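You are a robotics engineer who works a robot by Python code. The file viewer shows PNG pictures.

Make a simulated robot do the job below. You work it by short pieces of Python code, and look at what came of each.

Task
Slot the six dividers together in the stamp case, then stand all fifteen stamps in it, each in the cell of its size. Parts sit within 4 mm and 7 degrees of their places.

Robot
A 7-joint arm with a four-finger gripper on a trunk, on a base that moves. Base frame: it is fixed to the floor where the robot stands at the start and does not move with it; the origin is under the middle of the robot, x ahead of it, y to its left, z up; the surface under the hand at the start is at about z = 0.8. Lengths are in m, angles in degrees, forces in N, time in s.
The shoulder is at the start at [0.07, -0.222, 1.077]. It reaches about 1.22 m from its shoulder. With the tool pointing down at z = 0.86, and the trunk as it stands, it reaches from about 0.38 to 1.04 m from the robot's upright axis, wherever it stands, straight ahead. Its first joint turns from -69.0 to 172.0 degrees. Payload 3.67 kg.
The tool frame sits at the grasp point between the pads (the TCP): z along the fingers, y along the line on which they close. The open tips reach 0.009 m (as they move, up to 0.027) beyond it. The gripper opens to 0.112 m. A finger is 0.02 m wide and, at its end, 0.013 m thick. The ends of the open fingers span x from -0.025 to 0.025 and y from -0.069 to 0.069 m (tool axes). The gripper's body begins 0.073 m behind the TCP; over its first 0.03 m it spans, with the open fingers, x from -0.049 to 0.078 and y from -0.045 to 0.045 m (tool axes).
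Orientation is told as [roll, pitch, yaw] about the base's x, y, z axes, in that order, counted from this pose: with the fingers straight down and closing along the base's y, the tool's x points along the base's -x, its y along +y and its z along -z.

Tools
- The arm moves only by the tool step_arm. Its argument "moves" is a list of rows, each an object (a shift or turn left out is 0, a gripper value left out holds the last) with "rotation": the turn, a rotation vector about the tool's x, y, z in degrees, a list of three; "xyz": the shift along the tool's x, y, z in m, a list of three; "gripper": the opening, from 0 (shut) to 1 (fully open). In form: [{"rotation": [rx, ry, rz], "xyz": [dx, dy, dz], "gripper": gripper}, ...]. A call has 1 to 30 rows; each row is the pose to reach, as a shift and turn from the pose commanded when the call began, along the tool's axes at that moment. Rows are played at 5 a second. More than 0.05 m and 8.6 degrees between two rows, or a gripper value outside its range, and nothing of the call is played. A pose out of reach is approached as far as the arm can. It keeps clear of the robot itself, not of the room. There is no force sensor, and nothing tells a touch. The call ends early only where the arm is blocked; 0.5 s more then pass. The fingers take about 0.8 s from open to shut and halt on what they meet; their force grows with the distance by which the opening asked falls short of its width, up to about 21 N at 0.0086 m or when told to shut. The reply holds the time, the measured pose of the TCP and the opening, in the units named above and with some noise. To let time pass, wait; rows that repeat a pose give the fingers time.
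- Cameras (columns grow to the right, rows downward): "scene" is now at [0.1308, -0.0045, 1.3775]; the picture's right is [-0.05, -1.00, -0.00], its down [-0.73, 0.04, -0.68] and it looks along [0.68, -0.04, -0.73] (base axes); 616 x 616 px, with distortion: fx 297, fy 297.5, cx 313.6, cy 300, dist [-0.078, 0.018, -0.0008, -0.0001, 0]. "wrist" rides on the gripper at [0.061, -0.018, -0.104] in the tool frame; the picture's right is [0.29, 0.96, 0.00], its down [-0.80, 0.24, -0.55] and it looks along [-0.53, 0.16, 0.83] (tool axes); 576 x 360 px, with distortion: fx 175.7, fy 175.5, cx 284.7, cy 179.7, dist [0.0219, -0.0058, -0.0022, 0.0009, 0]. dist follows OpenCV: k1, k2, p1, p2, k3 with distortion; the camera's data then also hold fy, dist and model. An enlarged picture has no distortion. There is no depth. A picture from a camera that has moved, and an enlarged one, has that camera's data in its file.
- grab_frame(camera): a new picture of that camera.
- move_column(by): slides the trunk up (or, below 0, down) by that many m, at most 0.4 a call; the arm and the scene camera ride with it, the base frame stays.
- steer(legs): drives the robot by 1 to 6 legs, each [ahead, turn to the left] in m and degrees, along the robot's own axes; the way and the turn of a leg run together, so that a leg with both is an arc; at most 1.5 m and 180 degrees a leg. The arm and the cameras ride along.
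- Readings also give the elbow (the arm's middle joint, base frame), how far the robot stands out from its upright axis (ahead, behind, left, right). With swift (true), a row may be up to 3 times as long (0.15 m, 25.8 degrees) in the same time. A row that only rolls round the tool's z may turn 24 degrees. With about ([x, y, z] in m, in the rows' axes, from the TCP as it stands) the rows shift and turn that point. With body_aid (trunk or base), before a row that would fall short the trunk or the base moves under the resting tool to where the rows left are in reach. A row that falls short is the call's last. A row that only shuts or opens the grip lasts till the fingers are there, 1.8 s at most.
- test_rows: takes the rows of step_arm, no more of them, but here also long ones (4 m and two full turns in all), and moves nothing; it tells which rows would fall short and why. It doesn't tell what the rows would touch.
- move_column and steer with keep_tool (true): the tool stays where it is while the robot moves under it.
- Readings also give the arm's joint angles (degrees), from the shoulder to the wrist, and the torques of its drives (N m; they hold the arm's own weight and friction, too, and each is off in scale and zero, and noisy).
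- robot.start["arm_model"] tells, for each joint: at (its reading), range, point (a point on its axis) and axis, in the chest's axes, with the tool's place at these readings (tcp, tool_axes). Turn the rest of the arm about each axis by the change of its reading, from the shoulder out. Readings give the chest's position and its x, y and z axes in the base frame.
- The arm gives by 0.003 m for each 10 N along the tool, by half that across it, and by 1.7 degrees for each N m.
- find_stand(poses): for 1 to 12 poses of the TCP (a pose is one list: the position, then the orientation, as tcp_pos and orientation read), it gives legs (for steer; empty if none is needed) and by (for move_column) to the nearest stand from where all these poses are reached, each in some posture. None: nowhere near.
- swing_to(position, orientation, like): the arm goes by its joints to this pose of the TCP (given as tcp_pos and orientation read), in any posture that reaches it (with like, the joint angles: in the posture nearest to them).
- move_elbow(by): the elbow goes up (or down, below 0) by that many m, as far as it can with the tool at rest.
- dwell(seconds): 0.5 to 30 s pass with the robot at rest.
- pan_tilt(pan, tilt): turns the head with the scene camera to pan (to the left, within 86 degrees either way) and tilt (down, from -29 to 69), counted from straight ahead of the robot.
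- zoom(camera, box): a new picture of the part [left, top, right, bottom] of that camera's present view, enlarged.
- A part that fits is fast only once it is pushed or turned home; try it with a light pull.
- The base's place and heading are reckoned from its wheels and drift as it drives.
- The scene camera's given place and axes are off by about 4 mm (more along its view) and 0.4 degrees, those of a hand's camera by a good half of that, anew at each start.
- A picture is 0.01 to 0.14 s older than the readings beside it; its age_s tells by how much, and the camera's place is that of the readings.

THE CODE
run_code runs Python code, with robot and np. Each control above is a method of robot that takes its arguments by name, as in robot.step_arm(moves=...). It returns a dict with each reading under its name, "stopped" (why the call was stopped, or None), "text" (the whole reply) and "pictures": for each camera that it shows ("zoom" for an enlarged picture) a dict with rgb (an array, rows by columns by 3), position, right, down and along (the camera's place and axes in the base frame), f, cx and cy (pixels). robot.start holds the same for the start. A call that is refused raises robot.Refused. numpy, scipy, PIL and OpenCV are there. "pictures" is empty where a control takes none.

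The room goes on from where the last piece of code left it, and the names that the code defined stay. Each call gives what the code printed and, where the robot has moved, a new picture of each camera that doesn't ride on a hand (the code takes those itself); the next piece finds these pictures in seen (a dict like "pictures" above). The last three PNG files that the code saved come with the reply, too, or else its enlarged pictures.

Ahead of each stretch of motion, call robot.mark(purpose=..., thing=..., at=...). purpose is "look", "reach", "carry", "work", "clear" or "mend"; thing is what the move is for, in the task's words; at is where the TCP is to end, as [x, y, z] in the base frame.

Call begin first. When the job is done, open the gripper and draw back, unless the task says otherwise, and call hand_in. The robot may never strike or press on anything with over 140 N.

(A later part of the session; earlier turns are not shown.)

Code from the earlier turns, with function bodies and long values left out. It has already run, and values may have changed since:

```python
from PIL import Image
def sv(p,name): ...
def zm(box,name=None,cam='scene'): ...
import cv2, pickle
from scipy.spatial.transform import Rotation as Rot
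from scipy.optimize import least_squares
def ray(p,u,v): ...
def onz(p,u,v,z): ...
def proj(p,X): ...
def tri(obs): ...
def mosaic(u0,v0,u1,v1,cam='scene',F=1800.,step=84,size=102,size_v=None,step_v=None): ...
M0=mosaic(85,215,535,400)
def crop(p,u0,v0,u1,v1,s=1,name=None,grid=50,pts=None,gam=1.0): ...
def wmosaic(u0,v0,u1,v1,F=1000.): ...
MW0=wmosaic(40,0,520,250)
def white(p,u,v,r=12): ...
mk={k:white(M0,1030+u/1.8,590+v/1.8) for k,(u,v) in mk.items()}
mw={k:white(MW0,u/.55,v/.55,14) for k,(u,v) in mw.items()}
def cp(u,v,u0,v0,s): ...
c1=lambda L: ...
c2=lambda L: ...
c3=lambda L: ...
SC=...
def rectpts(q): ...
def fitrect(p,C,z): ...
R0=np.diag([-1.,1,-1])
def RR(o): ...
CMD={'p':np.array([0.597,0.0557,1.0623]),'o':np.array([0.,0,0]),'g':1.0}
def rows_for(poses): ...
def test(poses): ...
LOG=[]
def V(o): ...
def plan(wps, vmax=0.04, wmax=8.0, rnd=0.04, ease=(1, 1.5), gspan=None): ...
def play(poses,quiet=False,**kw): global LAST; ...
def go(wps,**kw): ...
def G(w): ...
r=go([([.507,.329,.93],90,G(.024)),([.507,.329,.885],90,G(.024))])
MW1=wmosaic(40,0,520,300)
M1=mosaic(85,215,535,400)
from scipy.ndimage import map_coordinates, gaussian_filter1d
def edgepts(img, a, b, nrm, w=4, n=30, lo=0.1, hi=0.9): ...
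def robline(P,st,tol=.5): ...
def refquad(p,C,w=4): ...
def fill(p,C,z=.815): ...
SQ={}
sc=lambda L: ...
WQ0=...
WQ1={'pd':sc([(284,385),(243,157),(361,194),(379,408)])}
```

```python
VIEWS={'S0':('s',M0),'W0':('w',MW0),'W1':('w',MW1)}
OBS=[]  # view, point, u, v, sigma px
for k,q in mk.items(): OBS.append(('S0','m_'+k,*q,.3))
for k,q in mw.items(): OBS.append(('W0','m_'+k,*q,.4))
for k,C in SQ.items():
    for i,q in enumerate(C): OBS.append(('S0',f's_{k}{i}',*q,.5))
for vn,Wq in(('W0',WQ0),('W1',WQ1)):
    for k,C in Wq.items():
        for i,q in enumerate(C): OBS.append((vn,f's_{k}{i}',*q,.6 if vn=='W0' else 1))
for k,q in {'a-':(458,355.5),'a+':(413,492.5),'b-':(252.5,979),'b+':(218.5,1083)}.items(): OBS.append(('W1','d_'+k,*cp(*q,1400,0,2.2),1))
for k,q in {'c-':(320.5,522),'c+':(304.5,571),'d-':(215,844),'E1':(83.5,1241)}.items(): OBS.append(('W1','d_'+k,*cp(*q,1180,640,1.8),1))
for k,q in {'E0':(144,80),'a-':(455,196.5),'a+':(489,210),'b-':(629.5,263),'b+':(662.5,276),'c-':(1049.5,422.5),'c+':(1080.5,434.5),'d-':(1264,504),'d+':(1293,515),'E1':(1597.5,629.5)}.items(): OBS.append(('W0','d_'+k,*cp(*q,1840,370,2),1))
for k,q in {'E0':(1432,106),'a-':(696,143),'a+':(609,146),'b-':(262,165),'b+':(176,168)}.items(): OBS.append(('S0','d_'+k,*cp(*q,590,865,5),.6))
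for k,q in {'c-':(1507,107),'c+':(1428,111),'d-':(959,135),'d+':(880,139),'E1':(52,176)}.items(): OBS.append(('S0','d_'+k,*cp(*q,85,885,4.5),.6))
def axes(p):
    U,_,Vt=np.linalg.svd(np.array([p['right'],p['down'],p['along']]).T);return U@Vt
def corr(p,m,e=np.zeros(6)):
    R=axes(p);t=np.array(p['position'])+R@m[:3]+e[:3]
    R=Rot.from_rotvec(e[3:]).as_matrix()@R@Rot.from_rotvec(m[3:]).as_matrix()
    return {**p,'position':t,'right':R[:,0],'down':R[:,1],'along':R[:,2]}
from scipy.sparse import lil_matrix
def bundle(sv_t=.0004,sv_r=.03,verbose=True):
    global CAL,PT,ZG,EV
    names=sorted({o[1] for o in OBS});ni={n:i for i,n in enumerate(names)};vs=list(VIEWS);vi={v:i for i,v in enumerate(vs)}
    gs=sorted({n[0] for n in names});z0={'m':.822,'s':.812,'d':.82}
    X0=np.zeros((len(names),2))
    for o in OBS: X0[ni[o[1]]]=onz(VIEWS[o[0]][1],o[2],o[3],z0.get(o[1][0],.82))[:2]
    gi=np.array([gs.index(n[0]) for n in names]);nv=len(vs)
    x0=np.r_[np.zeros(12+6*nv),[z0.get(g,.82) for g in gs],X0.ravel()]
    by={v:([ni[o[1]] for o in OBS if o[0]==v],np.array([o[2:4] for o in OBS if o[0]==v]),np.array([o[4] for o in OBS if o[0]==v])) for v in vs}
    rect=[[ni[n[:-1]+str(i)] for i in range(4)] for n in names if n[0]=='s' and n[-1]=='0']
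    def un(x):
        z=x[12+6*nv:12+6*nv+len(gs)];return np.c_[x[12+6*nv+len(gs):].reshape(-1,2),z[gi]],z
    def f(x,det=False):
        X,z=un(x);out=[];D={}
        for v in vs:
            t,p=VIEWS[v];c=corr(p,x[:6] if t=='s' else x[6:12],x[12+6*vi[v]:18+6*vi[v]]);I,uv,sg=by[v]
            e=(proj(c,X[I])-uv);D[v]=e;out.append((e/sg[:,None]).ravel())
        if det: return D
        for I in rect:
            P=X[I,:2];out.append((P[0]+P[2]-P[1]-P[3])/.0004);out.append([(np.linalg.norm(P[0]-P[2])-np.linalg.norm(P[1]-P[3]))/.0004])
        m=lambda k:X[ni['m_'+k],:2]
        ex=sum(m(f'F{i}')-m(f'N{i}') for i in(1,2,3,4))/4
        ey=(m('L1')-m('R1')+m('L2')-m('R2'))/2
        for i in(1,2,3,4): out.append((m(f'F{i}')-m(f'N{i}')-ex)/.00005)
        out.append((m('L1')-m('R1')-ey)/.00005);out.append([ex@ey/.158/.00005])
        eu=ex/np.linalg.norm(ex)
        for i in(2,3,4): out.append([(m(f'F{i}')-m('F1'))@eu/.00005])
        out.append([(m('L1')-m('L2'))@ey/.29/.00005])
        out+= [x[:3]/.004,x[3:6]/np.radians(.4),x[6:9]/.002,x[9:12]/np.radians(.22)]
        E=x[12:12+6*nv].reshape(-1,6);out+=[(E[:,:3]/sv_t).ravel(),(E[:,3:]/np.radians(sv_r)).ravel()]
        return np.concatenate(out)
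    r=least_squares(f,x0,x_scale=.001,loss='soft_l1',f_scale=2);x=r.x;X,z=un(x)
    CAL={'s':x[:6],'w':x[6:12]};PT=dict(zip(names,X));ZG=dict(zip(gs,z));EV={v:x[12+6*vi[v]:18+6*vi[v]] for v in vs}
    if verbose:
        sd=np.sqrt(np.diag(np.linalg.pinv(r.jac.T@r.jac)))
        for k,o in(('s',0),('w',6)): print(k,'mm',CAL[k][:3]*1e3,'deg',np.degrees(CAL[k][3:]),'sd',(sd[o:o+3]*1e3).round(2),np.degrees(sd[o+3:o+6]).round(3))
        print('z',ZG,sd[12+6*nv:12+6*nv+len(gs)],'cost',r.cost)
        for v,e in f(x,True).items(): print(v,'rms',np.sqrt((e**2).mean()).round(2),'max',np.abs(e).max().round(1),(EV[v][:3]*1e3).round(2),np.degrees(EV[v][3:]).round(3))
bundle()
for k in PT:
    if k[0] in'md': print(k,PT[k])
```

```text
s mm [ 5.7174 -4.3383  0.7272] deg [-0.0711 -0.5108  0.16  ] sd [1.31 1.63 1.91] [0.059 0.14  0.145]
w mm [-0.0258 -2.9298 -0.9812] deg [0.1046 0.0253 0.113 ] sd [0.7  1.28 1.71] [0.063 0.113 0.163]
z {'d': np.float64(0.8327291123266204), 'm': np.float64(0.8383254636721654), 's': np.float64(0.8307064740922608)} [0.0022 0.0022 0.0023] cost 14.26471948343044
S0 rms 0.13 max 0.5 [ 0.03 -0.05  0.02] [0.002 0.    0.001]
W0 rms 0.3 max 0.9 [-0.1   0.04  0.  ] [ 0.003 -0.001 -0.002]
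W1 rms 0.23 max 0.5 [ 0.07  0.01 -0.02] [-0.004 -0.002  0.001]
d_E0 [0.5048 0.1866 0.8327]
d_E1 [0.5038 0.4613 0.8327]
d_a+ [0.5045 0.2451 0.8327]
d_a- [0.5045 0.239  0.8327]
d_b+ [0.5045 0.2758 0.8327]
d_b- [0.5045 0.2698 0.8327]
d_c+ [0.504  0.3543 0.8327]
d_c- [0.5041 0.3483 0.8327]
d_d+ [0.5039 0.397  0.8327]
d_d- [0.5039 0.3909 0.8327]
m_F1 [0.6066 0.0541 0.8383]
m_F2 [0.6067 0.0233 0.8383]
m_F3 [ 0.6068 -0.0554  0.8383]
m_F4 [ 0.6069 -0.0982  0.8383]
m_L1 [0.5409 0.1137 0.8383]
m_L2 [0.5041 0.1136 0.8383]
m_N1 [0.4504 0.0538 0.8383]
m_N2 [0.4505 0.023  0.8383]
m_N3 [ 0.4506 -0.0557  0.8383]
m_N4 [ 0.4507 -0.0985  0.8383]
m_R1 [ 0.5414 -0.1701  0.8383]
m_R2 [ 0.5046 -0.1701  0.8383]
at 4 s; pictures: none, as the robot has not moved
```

```python
CS=lambda p:corr(p,CAL['s']);CW=lambda p:corr(p,CAL['w'])
print('tip',tri([(CW(MW1),*cp(308,104,1180,640,1.8)),(CS(M1),*cp(862,522,0,500,1.6))]))
def onplane(p,u,v,P0,n):
    o,d=ray(p,u,v);return o+d*((np.array(P0)-o)@n)/(d@n)
S=CS(M0);ex=np.array([1.,0,0])
for nm,q in [('bot R',(1504,286)),('end low',(1519,245)),('topnear',(1429,123)),('topfar',(1436,89)),('slotbot',(692,246)),('slotbotL',(667,246)),('slotbotR',(717,245)),('chamf',(683,176)),('chamf top',(690,160)),('endtop',(1448,138))]:
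    print(nm,onplane(S,*cp(*q,590,865,5),[.5033,0,0],ex))
print('thick',onz(S,*cp(1429,123,590,865,5),.8327),onz(S,*cp(1436,89,590,865,5),.8327))
W=CW(MW1);print('thick w',onz(W,*cp(434,347,1400,0,2.2),.8327),onz(W,*cp(482,364,1400,0,2.2),.8327))
# case
for nm,q in [('groove L',(255,292)),('groove R',(331,288))]: print(nm,onz(S,*cp(*q,1220,620,9),.8383))
for nm,q in [('inner L',(255,360)),('inner R',(333,357)),('outer',(255,205))]: print(nm,onz(S,*cp(*q,1220,620,9),.8383))
xi=onz(S,*cp(333,357,1220,620,9),.8383)[0]
print('floor',onplane(S,*cp(374,667,1220,620,9),[xi,0,0],ex),onplane(S,*cp(295,672,1220,620,9),[xi,0,0],ex))
for k in SQ: print(k,fitrect(S,SQ[k],ZG['s'])[0])
_=crop(M1,330,720,570,930,5,'z1.png',gam=.5,grid=10)
```

```text
tip (array([0.5182, 0.3008, 0.8599]), [0.0003999814268003813, 0.00039998142680032077])
bot R [0.5033 0.1862 0.8113]
end low [0.5033 0.1839 0.8167]
topnear [0.5033 0.1864 0.8329]
topfar [0.5033 0.1849 0.8372]
slotbot [0.5033 0.2423 0.8214]
slotbotL [0.5033 0.2441 0.8216]
slotbotR [0.5033 0.2405 0.8214]
chamf [0.5033 0.2402 0.8305]
chamf top [0.5033 0.2391 0.8325]
endtop [0.5033 0.1856 0.8309]
thick [0.5034 0.1865 0.8327] [0.5063 0.1865 0.8327]
thick w [0.5058 0.239  0.8327] [0.503  0.2389 0.8327]
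groove L [0.6038 0.0557 0.8383]
groove R [0.6038 0.0524 0.8383]
inner L [0.5998 0.0556 0.8383]
inner R [0.5998 0.0522 0.8383]
outer [0.6089 0.0559 0.8383]
floor [0.5998 0.0523 0.8169] [0.5998 0.0558 0.8168]
gh [ 0.9201  0.4127 34.1774  0.0386  0.0313]
rs [  0.8755   0.3216 -32.7051   0.0495   0.0438]
rd [  0.8858   0.1475 -54.892    0.0614   0.056 ]
bd [ 0.706   0.3193 70.0658  0.0732  0.0553]
ph [  0.7223   0.1851 -31.2865   0.0613   0.0315]
pd [  0.6287   0.32   -89.5732   0.0552   0.0255]
ps [ 0.5621  0.2013 19.4236  0.0732  0.0431]
gs [ 0.6945 -0.2736 49.0844  0.0433  0.0259]
rh [  0.8195  -0.4803 -80.3115   0.0735   0.0321]
os [ 0.7197 -0.434  -5.8452  0.062   0.0435]
gd [ 0.5248 -0.48   34.7763  0.0552  0.0497]
od [ 0.4927 -0.3995 50.0582  0.0553  0.0378]
bs [ 0.9036 -0.1854 74.4998  0.0432  0.0383]
at 4 s; pictures: z1.png
```

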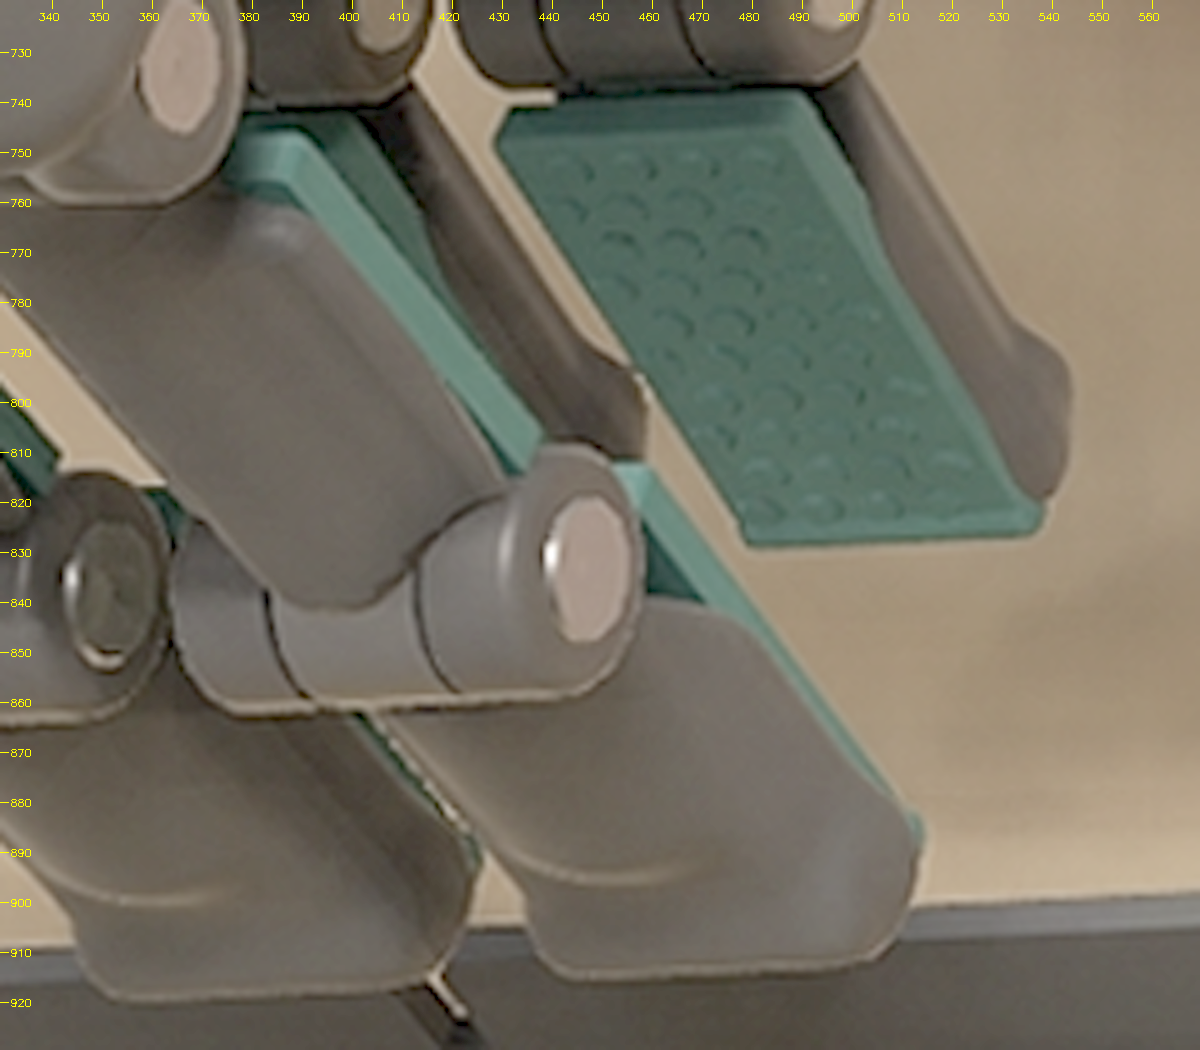

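```python
W=CW(MW1)
for zt in(.857,.86):
  for nm,q in [('R1o',(622,207)),('R1i',(536,436)),('R2i',(492,545)),('R2o',(420,732)),('L1o',(310,108))]:
    print(zt,nm,onz(W,*cp(*q,1180,640,1.8),zt),onz(MW1,*cp(*q,1180,640,1.8),zt))
S=CS(M1)
for nm,q in [('L1o',(1040,510)),('L1i',(742,522)),('R1o back',(890,958)),('R1i back',(545,975)),('R2i',(455,980)),('R2o',(105,997))]:
    print(nm,onz(S,*cp(*q,330,720,5),.860))
# forward kinematics from the arm model, for comparison
AM=robot.start['arm_model']
def fk(r):
    T=np.eye(4)
    for a,q,P,ax in zip(AM['at'],r['joint angles'],AM['point'],AM['axis']):
        Rj=Rot.from_rotvec(np.radians(q-a)*np.array(ax)/np.linalg.norm(ax)).as_matrix();Tj=np.eye(4);Tj[:3,:3]=Rj;Tj[:3,3]=np.array(P)-Rj@P;T=T@Tj
    return np.array(r['chest position'])+np.array(r['chest axes']).T@(T[:3,:3]@AM['tcp']+T[:3,3])
print(fk(LAST))
print(axes(MW0).T@R0, axes(MW1).T@RR(90))
```

```text
0.857 R1o [0.4933 0.3027 0.857 ] [0.4922 0.306  0.857 ]
0.857 R1i [0.493  0.3224 0.857 ] [0.4919 0.3259 0.857 ]
0.857 R2i [0.493  0.3331 0.857 ] [0.4919 0.3366 0.857 ]
0.857 R2o [0.4929 0.3532 0.857 ] [0.4917 0.357  0.857 ]
0.857 L1o [0.5176 0.3023 0.857 ] [0.5168 0.3056 0.857 ]
0.86 R1o [0.494  0.3018 0.86  ] [0.493  0.3051 0.86  ]
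0.86 R1i [0.4937 0.3211 0.86  ] [0.4926 0.3246 0.86  ]
0.86 R2i [0.4938 0.3315 0.86  ] [0.4927 0.335  0.86  ]
0.86 R2o [0.4936 0.3512 0.86  ] [0.4925 0.3549 0.86  ]
0.86 L1o [0.5178 0.3014 0.86  ] [0.5169 0.3047 0.86  ]
L1o [0.5201 0.3012 0.86  ]
L1i [0.5202 0.322  0.86  ]
R1o back [0.4832 0.3002 0.86  ]
R1i back [0.483  0.3232 0.86  ]
R2i [0.483  0.3292 0.86  ]
R2o [0.4829 0.3525 0.86  ]
[0.5075 0.3291 0.8835]
[[ 0.2893  0.9573  0.0001]
 [-0.797   0.2409 -0.5538]
 [-0.5302  0.1601  0.8326]] [[ 0.2897  0.9571 -0.0024]
 [-0.7961  0.2396 -0.5557]
 [-0.5313  0.1629  0.8314]]
at 4 s; pictures: none, as the robot has not moved
```

```python
robot.mark(purpose='reach',thing='near long divider',at=[.5058,.3256,.8455])
ps=plan([([.5058,.3256,.868],90.2,G(.024)),([.5058,.3256,.8455],90.2,G(.024))],rnd=.01,vmax=.025)
ps.append((ps[-1][0],ps[-1][1],0))
r=play(ps)
MW2=wmosaic(40,0,520,300)
Image.fromarray(cv2.resize(MW2['rgb'],None,fx=.55,fy=.55,interpolation=cv2.INTER_AREA)).save('z1.png')
M2=mosaic(85,300,260,400)
print(M2['rgb'].shape,MW2['position'])
Image.fromarray(M2['rgb']).save('z2.png')
```

```text
t 5.4 n 5 cmd [0.5058 0.3256 0.8455] [ 0.   0.  90.2] tcp [0.5068, 0.3257, 0.8433] [0.2, 0.0, 90.0] w 0.003 
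  q [129.7, -16.9, 56.1, 99.9, -46.8, -47.2, -3.3] tau [35.39, 18.18, 12.5, -11.04, 0.07, 0.15, 0.01] chest [0.0006, -0.0001, 1.0774]
(680, 1199, 3) [0.5235 0.2635 0.9475]
at 5 s; pictures: scene, z1.png, z2.png
```

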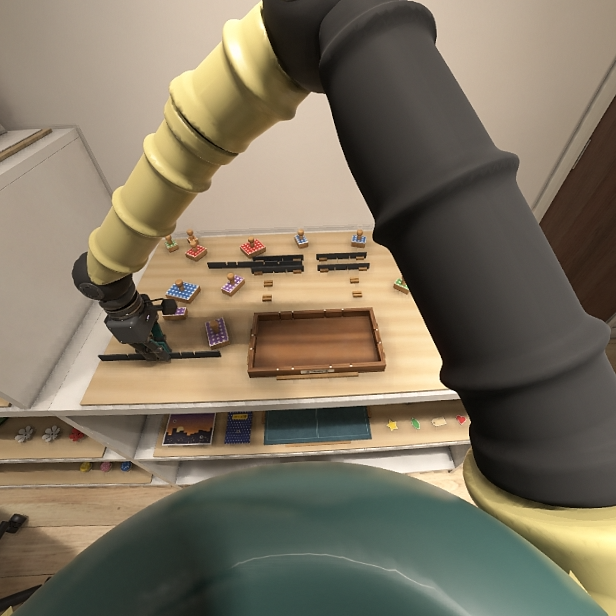

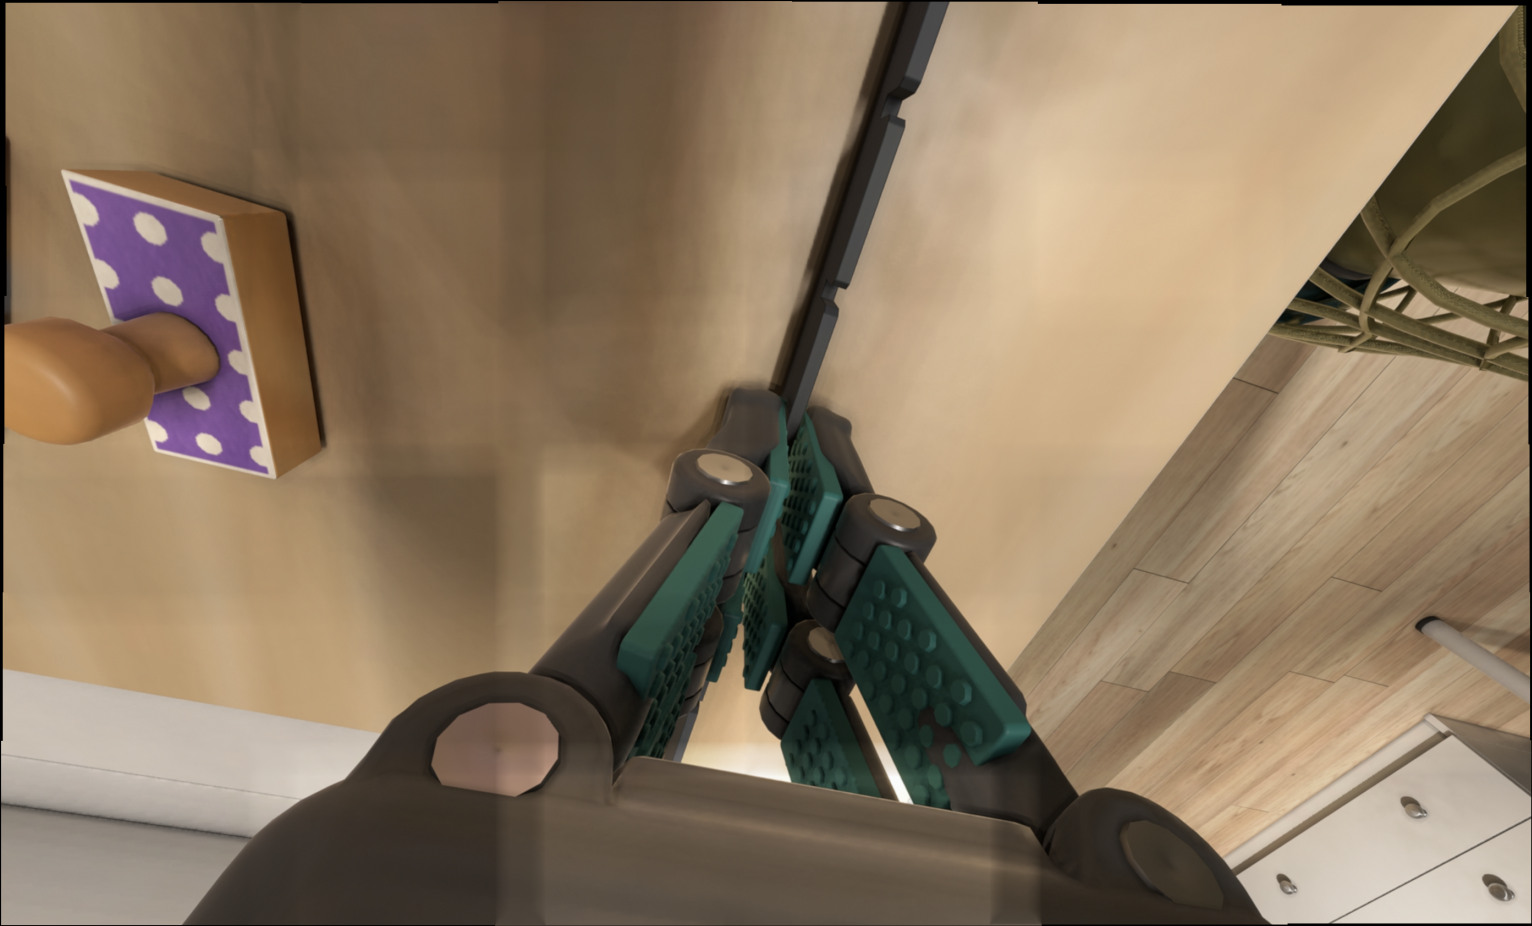

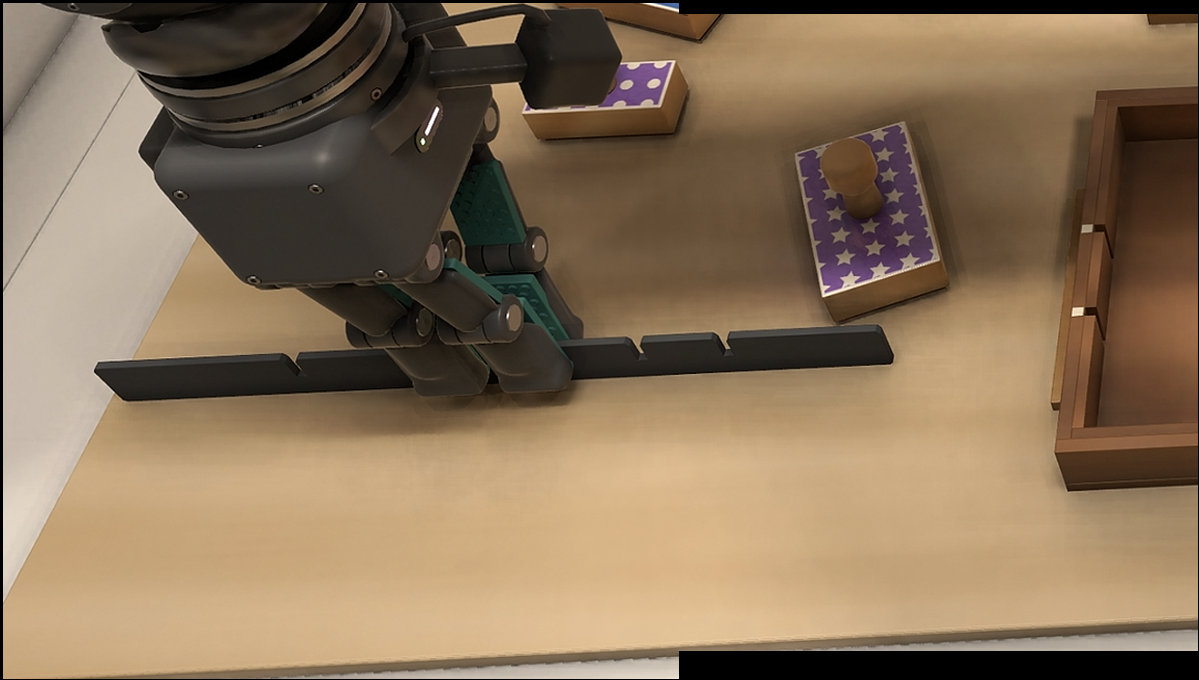

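```python
robot.mark(purpose='carry',thing='near long divider',at=[.505,-.0265,.878])
ps=plan([([.5058,.3256,.925],90.2,0),([.515,.15,.935],0,0),([.505,-.0265,.92],-89.9,0),([.505,-.0265,.878],-89.9,0)],rnd=.025,vmax=.04,wmax=8.3,ease=(1,1.5))
print(len(ps),robot.test_rows(moves=rows_for(ps[:30]))['text'])
for p in ps: print(p[0],p[1][2].round(1))
```

```text
27 would fall short: row 26, 27 (row 26: joint 7 at its end (1 is at the shoulder); short by 0.001 m and 3.0 degrees; another posture of the arm reaches the last pose; with body_aid the robot looks for a place from which the rows are in reach)
[0.5058 0.3256 0.8553] 90.2
[0.5058 0.3256 0.8846] 90.2
[0.5061 0.3191 0.9193] 86.9
[0.507  0.3033 0.9262] 78.8
[0.5078 0.2876 0.9272] 70.7
[0.5086 0.2718 0.9281] 62.6
[0.5094 0.256  0.929 ] 54.5
[0.5103 0.2402 0.9299] 46.4
[0.5111 0.2245 0.9308] 38.3
[0.5119 0.2087 0.9317] 30.1
[0.5128 0.1929 0.9326] 22.0
[0.5136 0.1771 0.9335] 13.9
[0.5142 0.1614 0.9341] 5.8
[0.5143 0.1455 0.934 ] -2.3
[0.5138 0.1296 0.9332] -10.4
[0.5129 0.1137 0.9319] -18.5
[0.512  0.0978 0.9306] -26.6
[0.5111 0.0819 0.9292] -34.7
[0.5102 0.066  0.9279] -42.8
[0.5093 0.0501 0.9265] -50.9
[0.5084 0.0342 0.9252] -59.0
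[0.5075 0.0183 0.9238] -67.1
[0.5066 0.0024 0.9225] -75.2
[ 0.5057 -0.0135  0.9195] -83.3
[ 0.505  -0.0261  0.904 ] -89.7
[ 0.505  -0.0265  0.8845] -89.9
[ 0.505  -0.0265  0.878 ] -89.9
at 5 s; pictures: scene
```

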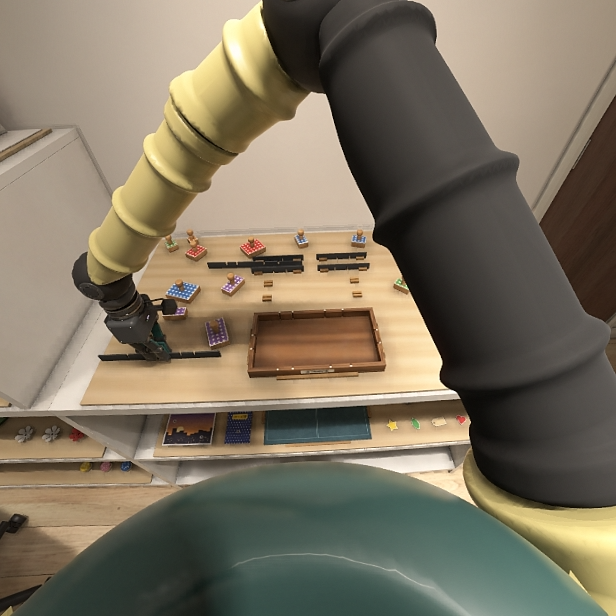

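```python
def tplan(wps,**kw):
    ps=plan(wps,**kw);return len(ps),robot.test_rows(moves=rows_for(ps[:30]))['text']
for x in(.505,.542):
  for yw in(-86,-90,-93,-96):
    print(x,yw,tplan([([.5058,.3256,.925],90.2,0),([.53,.15,.935],0,0),([x,-.0265,.92],yw,0),([x,-.0265,.85],yw,0)],rnd=.025,vmax=.04,wmax=8.4))
def fkT(q):
    T=np.eye(4);pts=[]
    for a,qq,P,ax in zip(AM['at'],q,AM['point'],AM['axis']):
        pts.append(T[:3,:3]@P+T[:3,3])
        Rj=Rot.from_rotvec(np.radians(qq-a)*np.array(ax)/np.linalg.norm(ax)).as_matrix();Tj=np.eye(4);Tj[:3,:3]=Rj;Tj[:3,3]=np.array(P)-Rj@P;T=T@Tj
    return T[:3,:3]@AM['tcp']+T[:3,3],T[:3,:3]@np.array(AM['tool_axes']).T,np.array(pts)
def ik(p,yaw,q2,q0,cz=1.0774):
    def f(x):
        q=np.r_[x[0],q2,x[1:]];t,R,_=fkT(q);return np.r_[t+[0,0,cz]-p,.3*Rot.from_matrix(R@RR(yaw).T).as_rotvec()]
    r=least_squares(f,np.r_[q0[0],q0[2:]]);q=np.r_[r.x[0],q2,r.x[1:]];return q.round(1),fkT(q)[2][3]+[0,0,cz],round(r.cost,7)
for q2 in(-10,0,10,20,30,40): print(ik(np.array([.505,-.0265,.86]),-90,q2,[130,0,50,110,-40,-50,150]))
```

```text
0.505 -86 (27, 'every row is in reach')
0.505 -90 (27, 'would fall short: row 25, 26, 27 (row 25: joint 7 at its end (1 is at the shoulder); short by 0.001 m and 3.0 degrees; another posture of the arm reaches the last pose; with body_aid the robot looks for a place from which the rows are in reach)')
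0.505 -93 (28, 'every row is in reach')
0.505 -96 (28, 'every row is in reach')
0.542 -86 (27, 'every row is in reach')
0.542 -90 (27, 'would fall short: row 25, 26, 27 (row 25: joint 7 at its end (1 is at the shoulder); short by 0.001 m and 8.0 degrees; another posture of the arm reaches the last pose; with body_aid the robot looks for a place from which the rows are in reach)')
0.542 -93 (28, 'would fall short: row 25, 26, 27, 28 (row 25: joint 7 at its end (1 is at the shoulder); short by 0.0 m and 5.0 degrees; another posture of the arm reaches the last pose; with body_aid the robot looks for a place from which the rows are in reach)')
0.542 -96 (28, 'would fall short: row 26, 27, 28 (row 26: joint 7 at its end (1 is at the shoulder); short by 0.027 m and 1.0 degrees; another posture of the arm reaches the last pose; with body_aid the robot looks for a place from which the rows are in reach)')
(array([153.6, -10. ,  22.1, 131.8,  -3.8, -20.3, 117.7]), array([ 0.3265, -0.1173,  1.5192]), np.float64(0.0))
(array([149. ,   0. ,  27.7, 131.8, -35.5, -24.3, 147.3]), array([ 0.3655, -0.2042,  1.5066]), np.float64(0.0))
(array([142.9,  10. ,  34.6, 131.8, -55.9, -33.4, 165.4]), array([ 0.4047, -0.2911,  1.471 ]), np.float64(0.0))
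(array([134.5,  20. ,  43.8, 131.8, -68.7, -45.7, 175.4]), array([ 0.443 , -0.3753,  1.4074]), np.float64(0.0))
(array([120.9,  30. ,  58.3, 131.8, -78.4, -62. , 181.4]), array([ 0.4793, -0.4544,  1.3006]), np.float64(0.0))
(array([ 90.5,  40. ,  90. , 132.8, -89.6, -88.1, 182.8]), array([ 0.4917, -0.5276,  1.0814]), np.float64(0.000128))
at 5 s; pictures: scene
```

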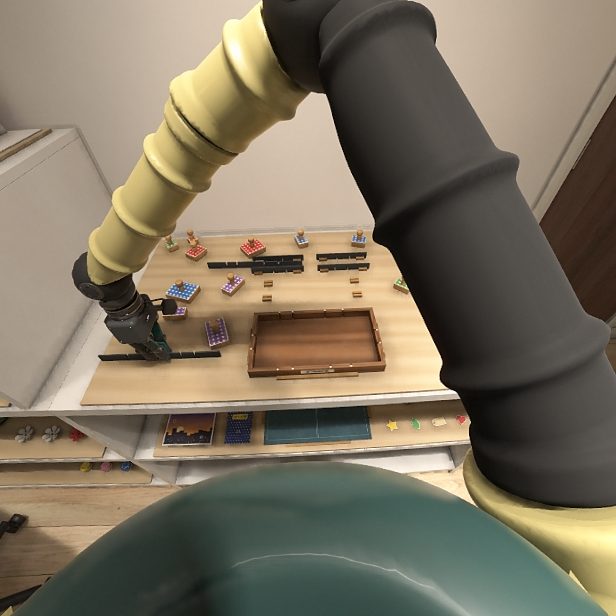

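```python
for ymid,ye,zz in [(.17,.02,.935),(.19,.05,.935),(.15,-.0265,.96),(.17,.02,.96),(.13,-.0265,.93)]:
  for xm in(.505,.48):
    ps=plan([([.5058,.3256,.925],90.2,0),([xm,ymid,zz],0,0),([.505,ye,.925],-89.9,0),([.505,-.0265,.92],-89.9,0),([.505,-.0265,.878],-89.9,0)] if ye>0 else
            [([.5058,.3256,.925],90.2,0),([xm,ymid,zz],0,0),([.505,-.0265,.92],-89.9,0),([.505,-.0265,.878],-89.9,0)],rnd=.025,vmax=.04,wmax=8.4)
    ext=ps+[([.505,-.0265,.85],-89.9,0),([.505,-.0265,.85],-94,0)]
    print(ymid,ye,zz,xm,len(ps),robot.test_rows(moves=rows_for(ext[:30]))['text'][:150])
```

```text
0.17 0.02 0.935 0.505 28 would fall short: row 26, 27, 28, 29 (row 26: joint 7 at its end (1 is at the shoulder); short by 0.022 m and 1.0 degrees; another posture of the arm 
0.17 0.02 0.935 0.48 28 would fall short: row 26, 27, 28, 29 (row 26: joint 7 at its end (1 is at the shoulder); short by 0.022 m and 1.0 degrees; another posture of the arm 
0.19 0.05 0.935 0.505 28 would fall short: row 26, 27, 28, 29 (row 26: joint 7 at its end (1 is at the shoulder); short by 0.022 m and 1.0 degrees; another posture of the arm 
0.19 0.05 0.935 0.48 28 would fall short: row 26, 27, 28, 29 (row 26: joint 7 at its end (1 is at the shoulder); short by 0.022 m and 1.0 degrees; another posture of the arm 
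0.15 -0.0265 0.96 0.505 27 would fall short: row 26, 27, 28 (row 26: joint 7 at its end (1 is at the shoulder); short by 0.0 m and 3.0 degrees; another posture of the arm reache
0.15 -0.0265 0.96 0.48 27 would fall short: row 26, 27, 28 (row 26: joint 7 at its end (1 is at the shoulder); short by 0.0 m and 3.0 degrees; another posture of the arm reache
0.17 0.02 0.96 0.505 28 would fall short: row 26, 27, 28, 29 (row 26: joint 7 at its end (1 is at the shoulder); short by 0.022 m and 1.0 degrees; another posture of the arm 
0.17 0.02 0.96 0.48 28 would fall short: row 26, 27, 28, 29 (row 26: joint 7 at its end (1 is at the shoulder); short by 0.022 m and 1.0 degrees; another posture of the arm 
0.13 -0.0265 0.93 0.505 27 would fall short: row 26, 27, 28 (row 26: joint 7 at its end (1 is at the shoulder); short by 0.0 m and 3.0 degrees; another posture of the arm reache
0.13 -0.0265 0.93 0.48 27 would fall short: row 26, 27, 28 (row 26: joint 7 at its end (1 is at the shoulder); short by 0.0 m and 3.0 degrees; another posture of the arm reache
at 5 s; pictures: scene
```

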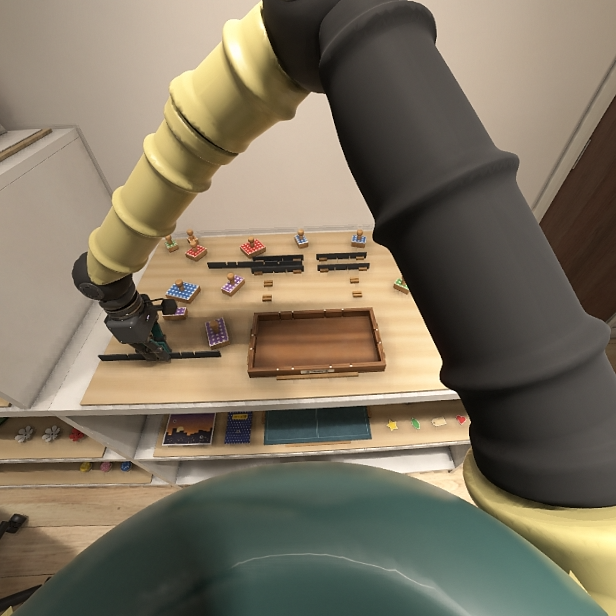

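```python
robot.mark(purpose='carry',thing='near long divider',at=[.505,-.0265,.878])
ps=plan([([.5058,.3256,.925],90.2,0),([.51,.14,.93],0,0),([.505,-.0265,.915],-82,0)],rnd=.025,vmax=.04,wmax=8.3)
t=robot.test_rows(moves=rows_for(ps))['text'];print(len(ps),t)
if t.startswith('every'):
    r=play(ps);print(r['text'])
    MW3=wmosaic(0,0,576,260)
    Image.fromarray(cv2.resize(MW3['rgb'],None,fx=.5,fy=.5,interpolation=cv2.INTER_AREA)).save('z1.png')
```

```text
25 every row is in reach
t 11.0 n 25 cmd [ 0.505  -0.0265  0.915 ] [  0.   0. -82.] tcp [0.5056, -0.026, 0.9145] [-0.2, 0.4, -81.9] w 0.0 
  q [161.6, -12.4, 20.5, 131.2, 10.6, -27.5, 95.8] tau [23.04, 12.87, 0.77, -12.12, -0.02, -0.03, -0.03] chest [0.0005, -0.0003, 1.0773]
time_s: 11.0
tcp_pos: [0.5056, -0.026, 0.9145]
orientation: [-0.2, 0.4, -81.9]
gripper_width: 0.0
joint angles: [161.6, -12.4, 20.5, 131.2, 10.6, -27.5, 95.8]
joint torques: [23.04, 12.87, 0.77, -12.12, -0.02, -0.03, -0.03]
elbow: [0.2589, -0.096, 1.5459]
joints allow a turn about the tool's z of: [10.0, -340.0]
trunk travel left (down, up): [-0.525, 0.315]
robot x, y, heading: [0.0012, -0.0014, 0.1]
stands out: [0.57, 0.28, 0.3, 0.302]
chest position: [0.0005, -0.0003, 1.0773]
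chest axes: [[1.0, 0.0, -0.0001], [0.0, 1.0, 0.0001], [0.0001, -0.0001, 1.0]]
head pan, tilt: [-3.0, 46.8]
at 11 s; pictures: scene, z1.png
```

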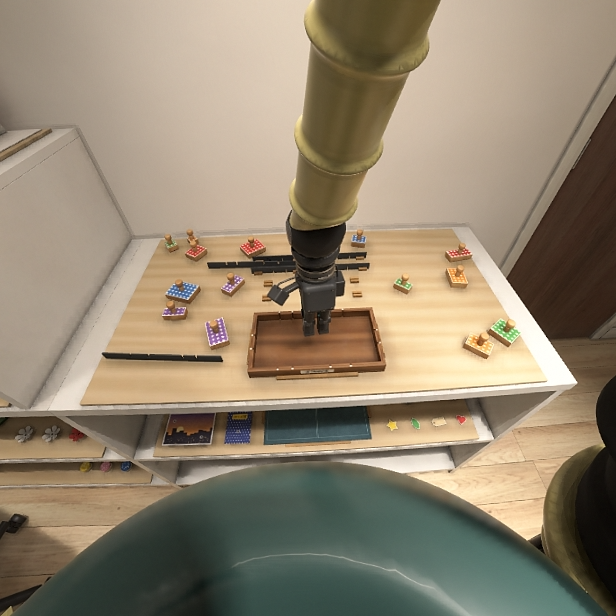

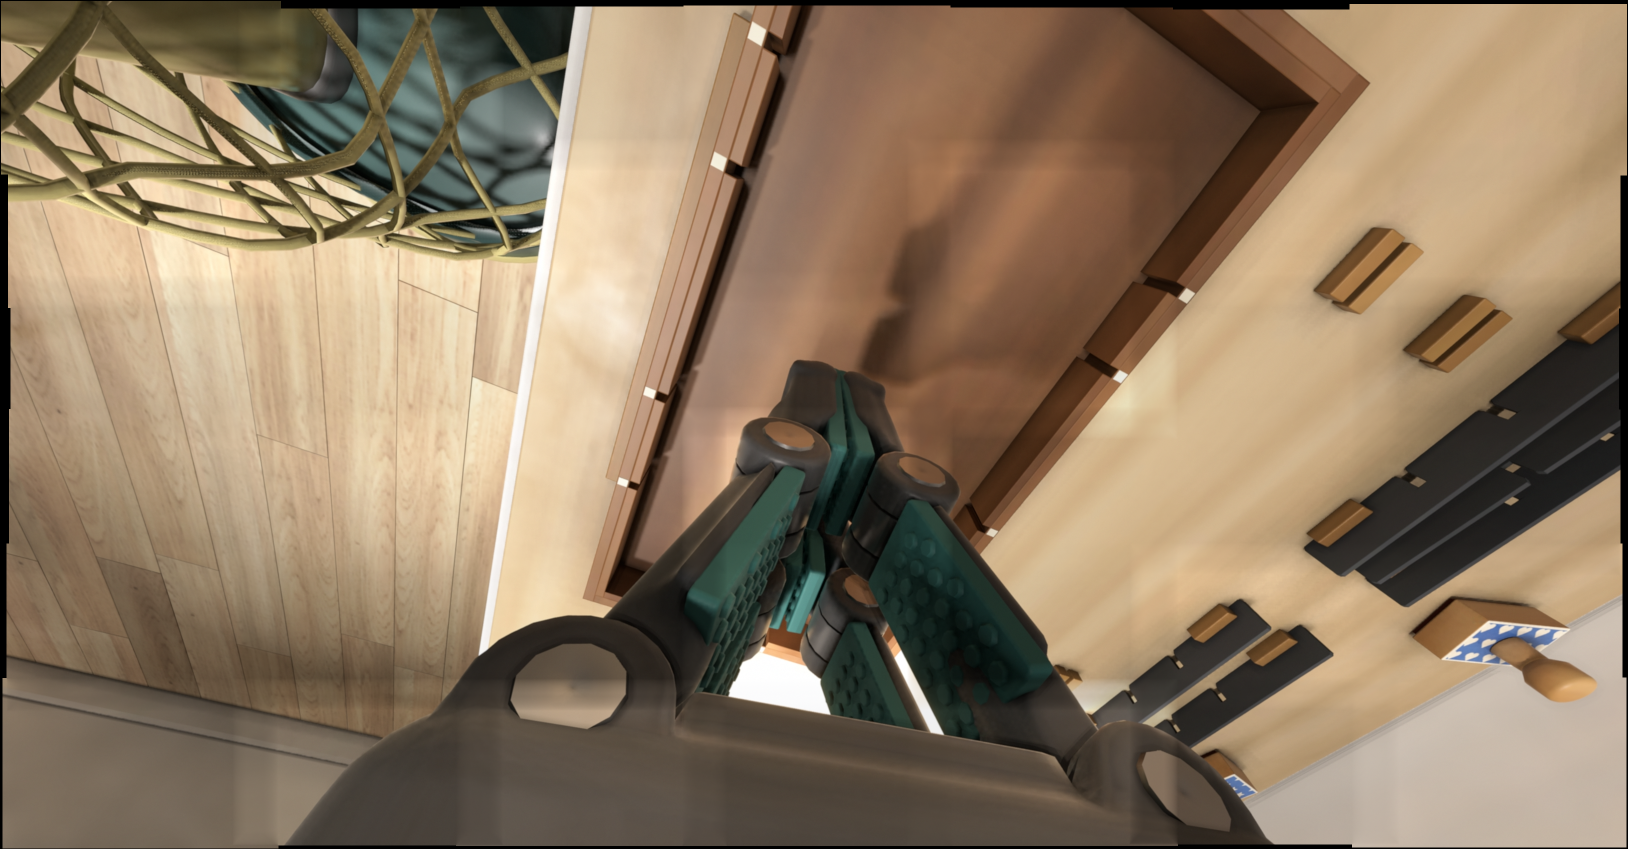

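```python
M3=mosaic(85,215,535,400)
_=crop(M3,50,780,1000,1050,1.7,'z1.png',gam=.6)
_=crop(MW2,1250,520,1650,1100,2.2,'z2.png',gam=.55)
_=crop(M2,330,260,680,440,4.5,'z3.png',gam=.5)
```

```text
at 11 s; pictures: z1.png, z2.png, z3.png
```

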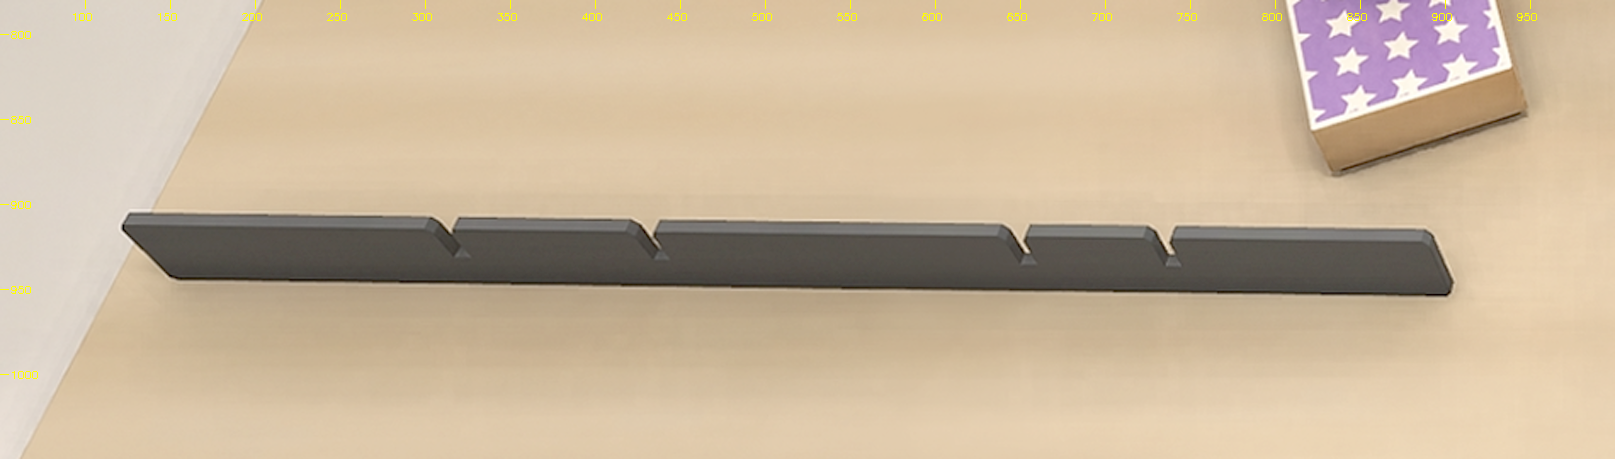

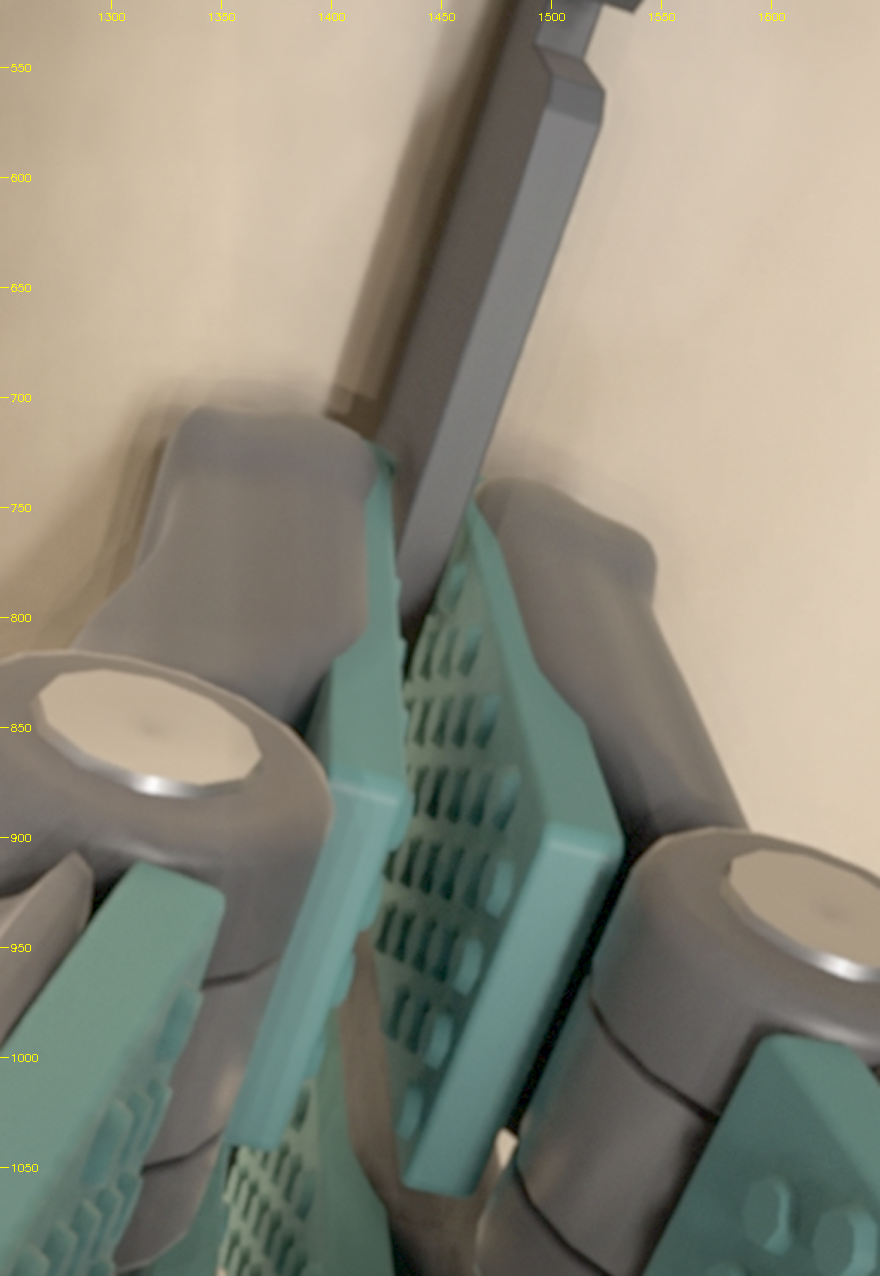

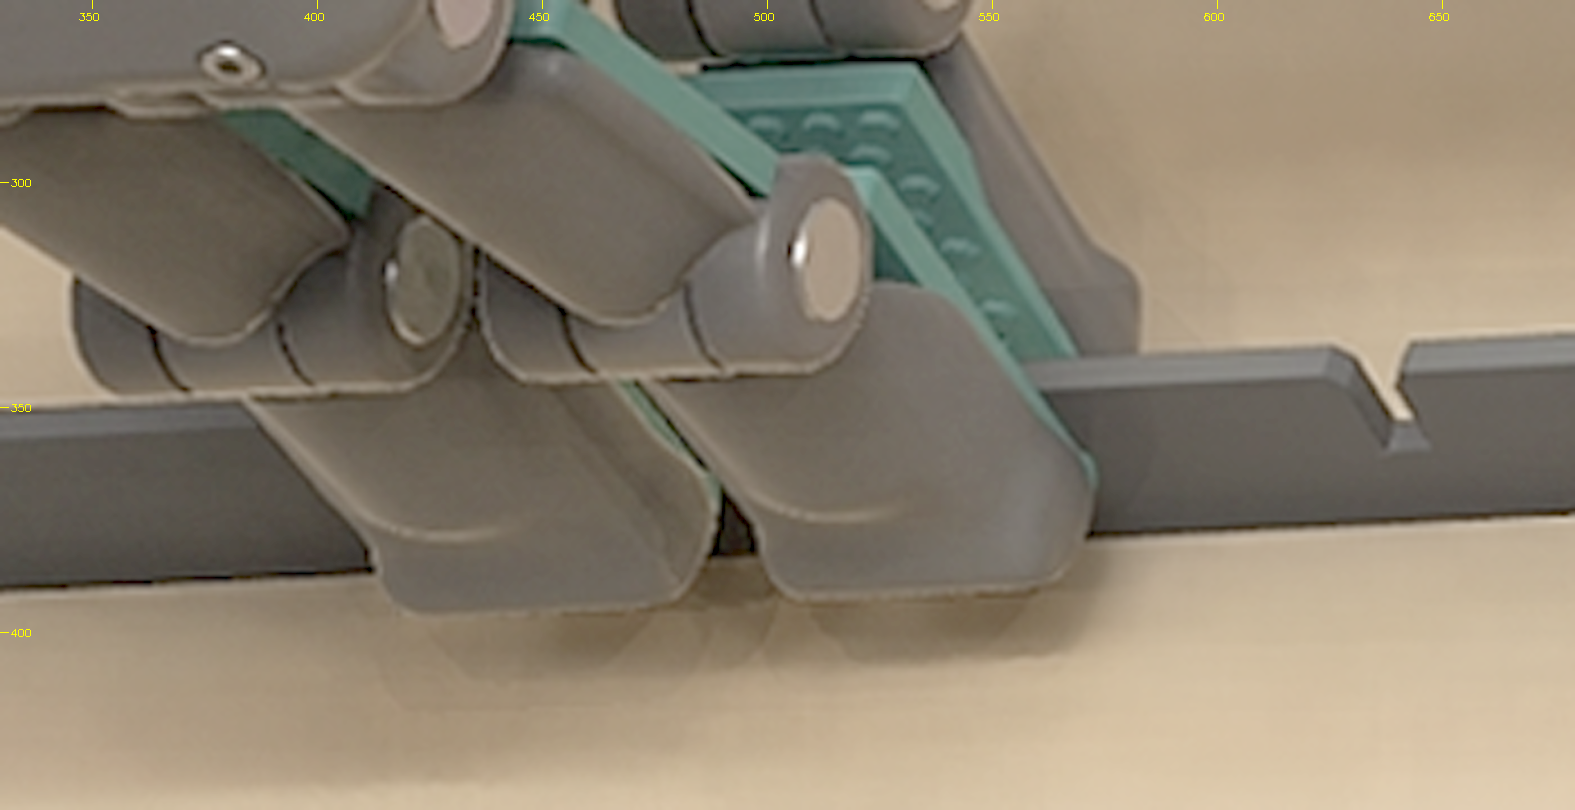

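```python
VIEWS['W3']=('w',MW3);VIEWS['W2']=('w',MW2)
for k,q in {'N1':(757,35),'N2':(719,162),'N3':(650,393),'N4':(624,483),'F1':(1186,295),'F2':(1120,376),'F3':(992,532)}.items():
    OBS.append(('W3','m_'+k,*white(MW3,q[0]*2,q[1]*2,30 if k in('N1','N2') else 20),.7))
C=refquad(MW2,np.array(sc([(155,450),(61,170),(222,216),(276,478)])),6)
for i,q in enumerate(C): OBS.append(('W2',f's_pd{i}',*q,1.5))
bundle()
S=CS(M3)
for nm,q in {'E1':(127,219),'E0':(1425,235),'a-':(1174,232),'d+':(430,223)}.items(): print(nm,onz(S,*cp(*q,50,780,1.7),ZG['d']),PT['d_'+nm])
print(MW2['position'],MW3['position'],np.array(MW3['position'])-LAST['tcp_pos'])
for k in PT:
    if k[0] in'm': print(k,PT[k])
_=crop(MW3,1500,660,1900,1300,2,'z1.png',gam=.55)
```

```text
s mm [ 6.9399 -4.4274 -0.8644] deg [-0.0983 -0.5907  0.0998] sd [1.21 1.5  1.77] [0.054 0.121 0.124]
w mm [-0.8631 -2.1689 -0.3019] deg [0.1532 0.1085 0.0502] sd [0.41 1.11 1.61] [0.057 0.097 0.139]
z {'d': np.float64(0.8307005629597636), 'm': np.float64(0.8361496954090016), 's': np.float64(0.8284508357669722)} [0.002  0.002  0.0021] cost 43.254735187834356
S0 rms 0.14 max 0.5 [ 0.02 -0.05  0.03] [0.002 0.    0.001]
W0 rms 0.31 max 1.0 [-0.1   0.37 -0.01] [ 0.005 -0.012 -0.004]
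W1 rms 0.25 max 0.5 [ 0.11  0.24 -0.83] [-0.003  0.001  0.005]
W3 rms 1.96 max 6.1 [-0.14 -0.18  0.56] [0.009 0.004 0.004]
W2 rms 0.29 max 0.4 [ 0.12 -0.37  0.09] [-0.002 -0.002 -0.006]
E1 [0.5098 0.4567 0.8307] [0.5038 0.4638 0.8307]
E0 [0.4916 0.1808 0.8307] [0.5053 0.1874 0.8307]
a- [0.495  0.2338 0.8307] [0.5049 0.24   0.8307]
d+ [0.5054 0.3918 0.8307] [0.504  0.3991 0.8307]
[0.5235 0.2635 0.9475] [0.4787 0.0288 1.0179] [-0.0269  0.0548  0.1034]
m_F1 [0.608  0.0543 0.8361]
m_F2 [0.6081 0.0233 0.8361]
m_F3 [ 0.6084 -0.0558  0.8361]
m_F4 [ 0.6085 -0.0989  0.8361]
m_L1 [0.5418 0.1141 0.8361]
m_L2 [0.5048 0.114  0.8361]
m_N1 [0.4509 0.0538 0.8361]
m_N2 [0.451  0.0227 0.8361]
m_N3 [ 0.4513 -0.0564  0.8361]
m_N4 [ 0.4514 -0.0994  0.8361]
m_R1 [ 0.5428 -0.1713  0.8361]
m_R2 [ 0.5057 -0.1714  0.8361]
at 11 s; pictures: z1.png
```

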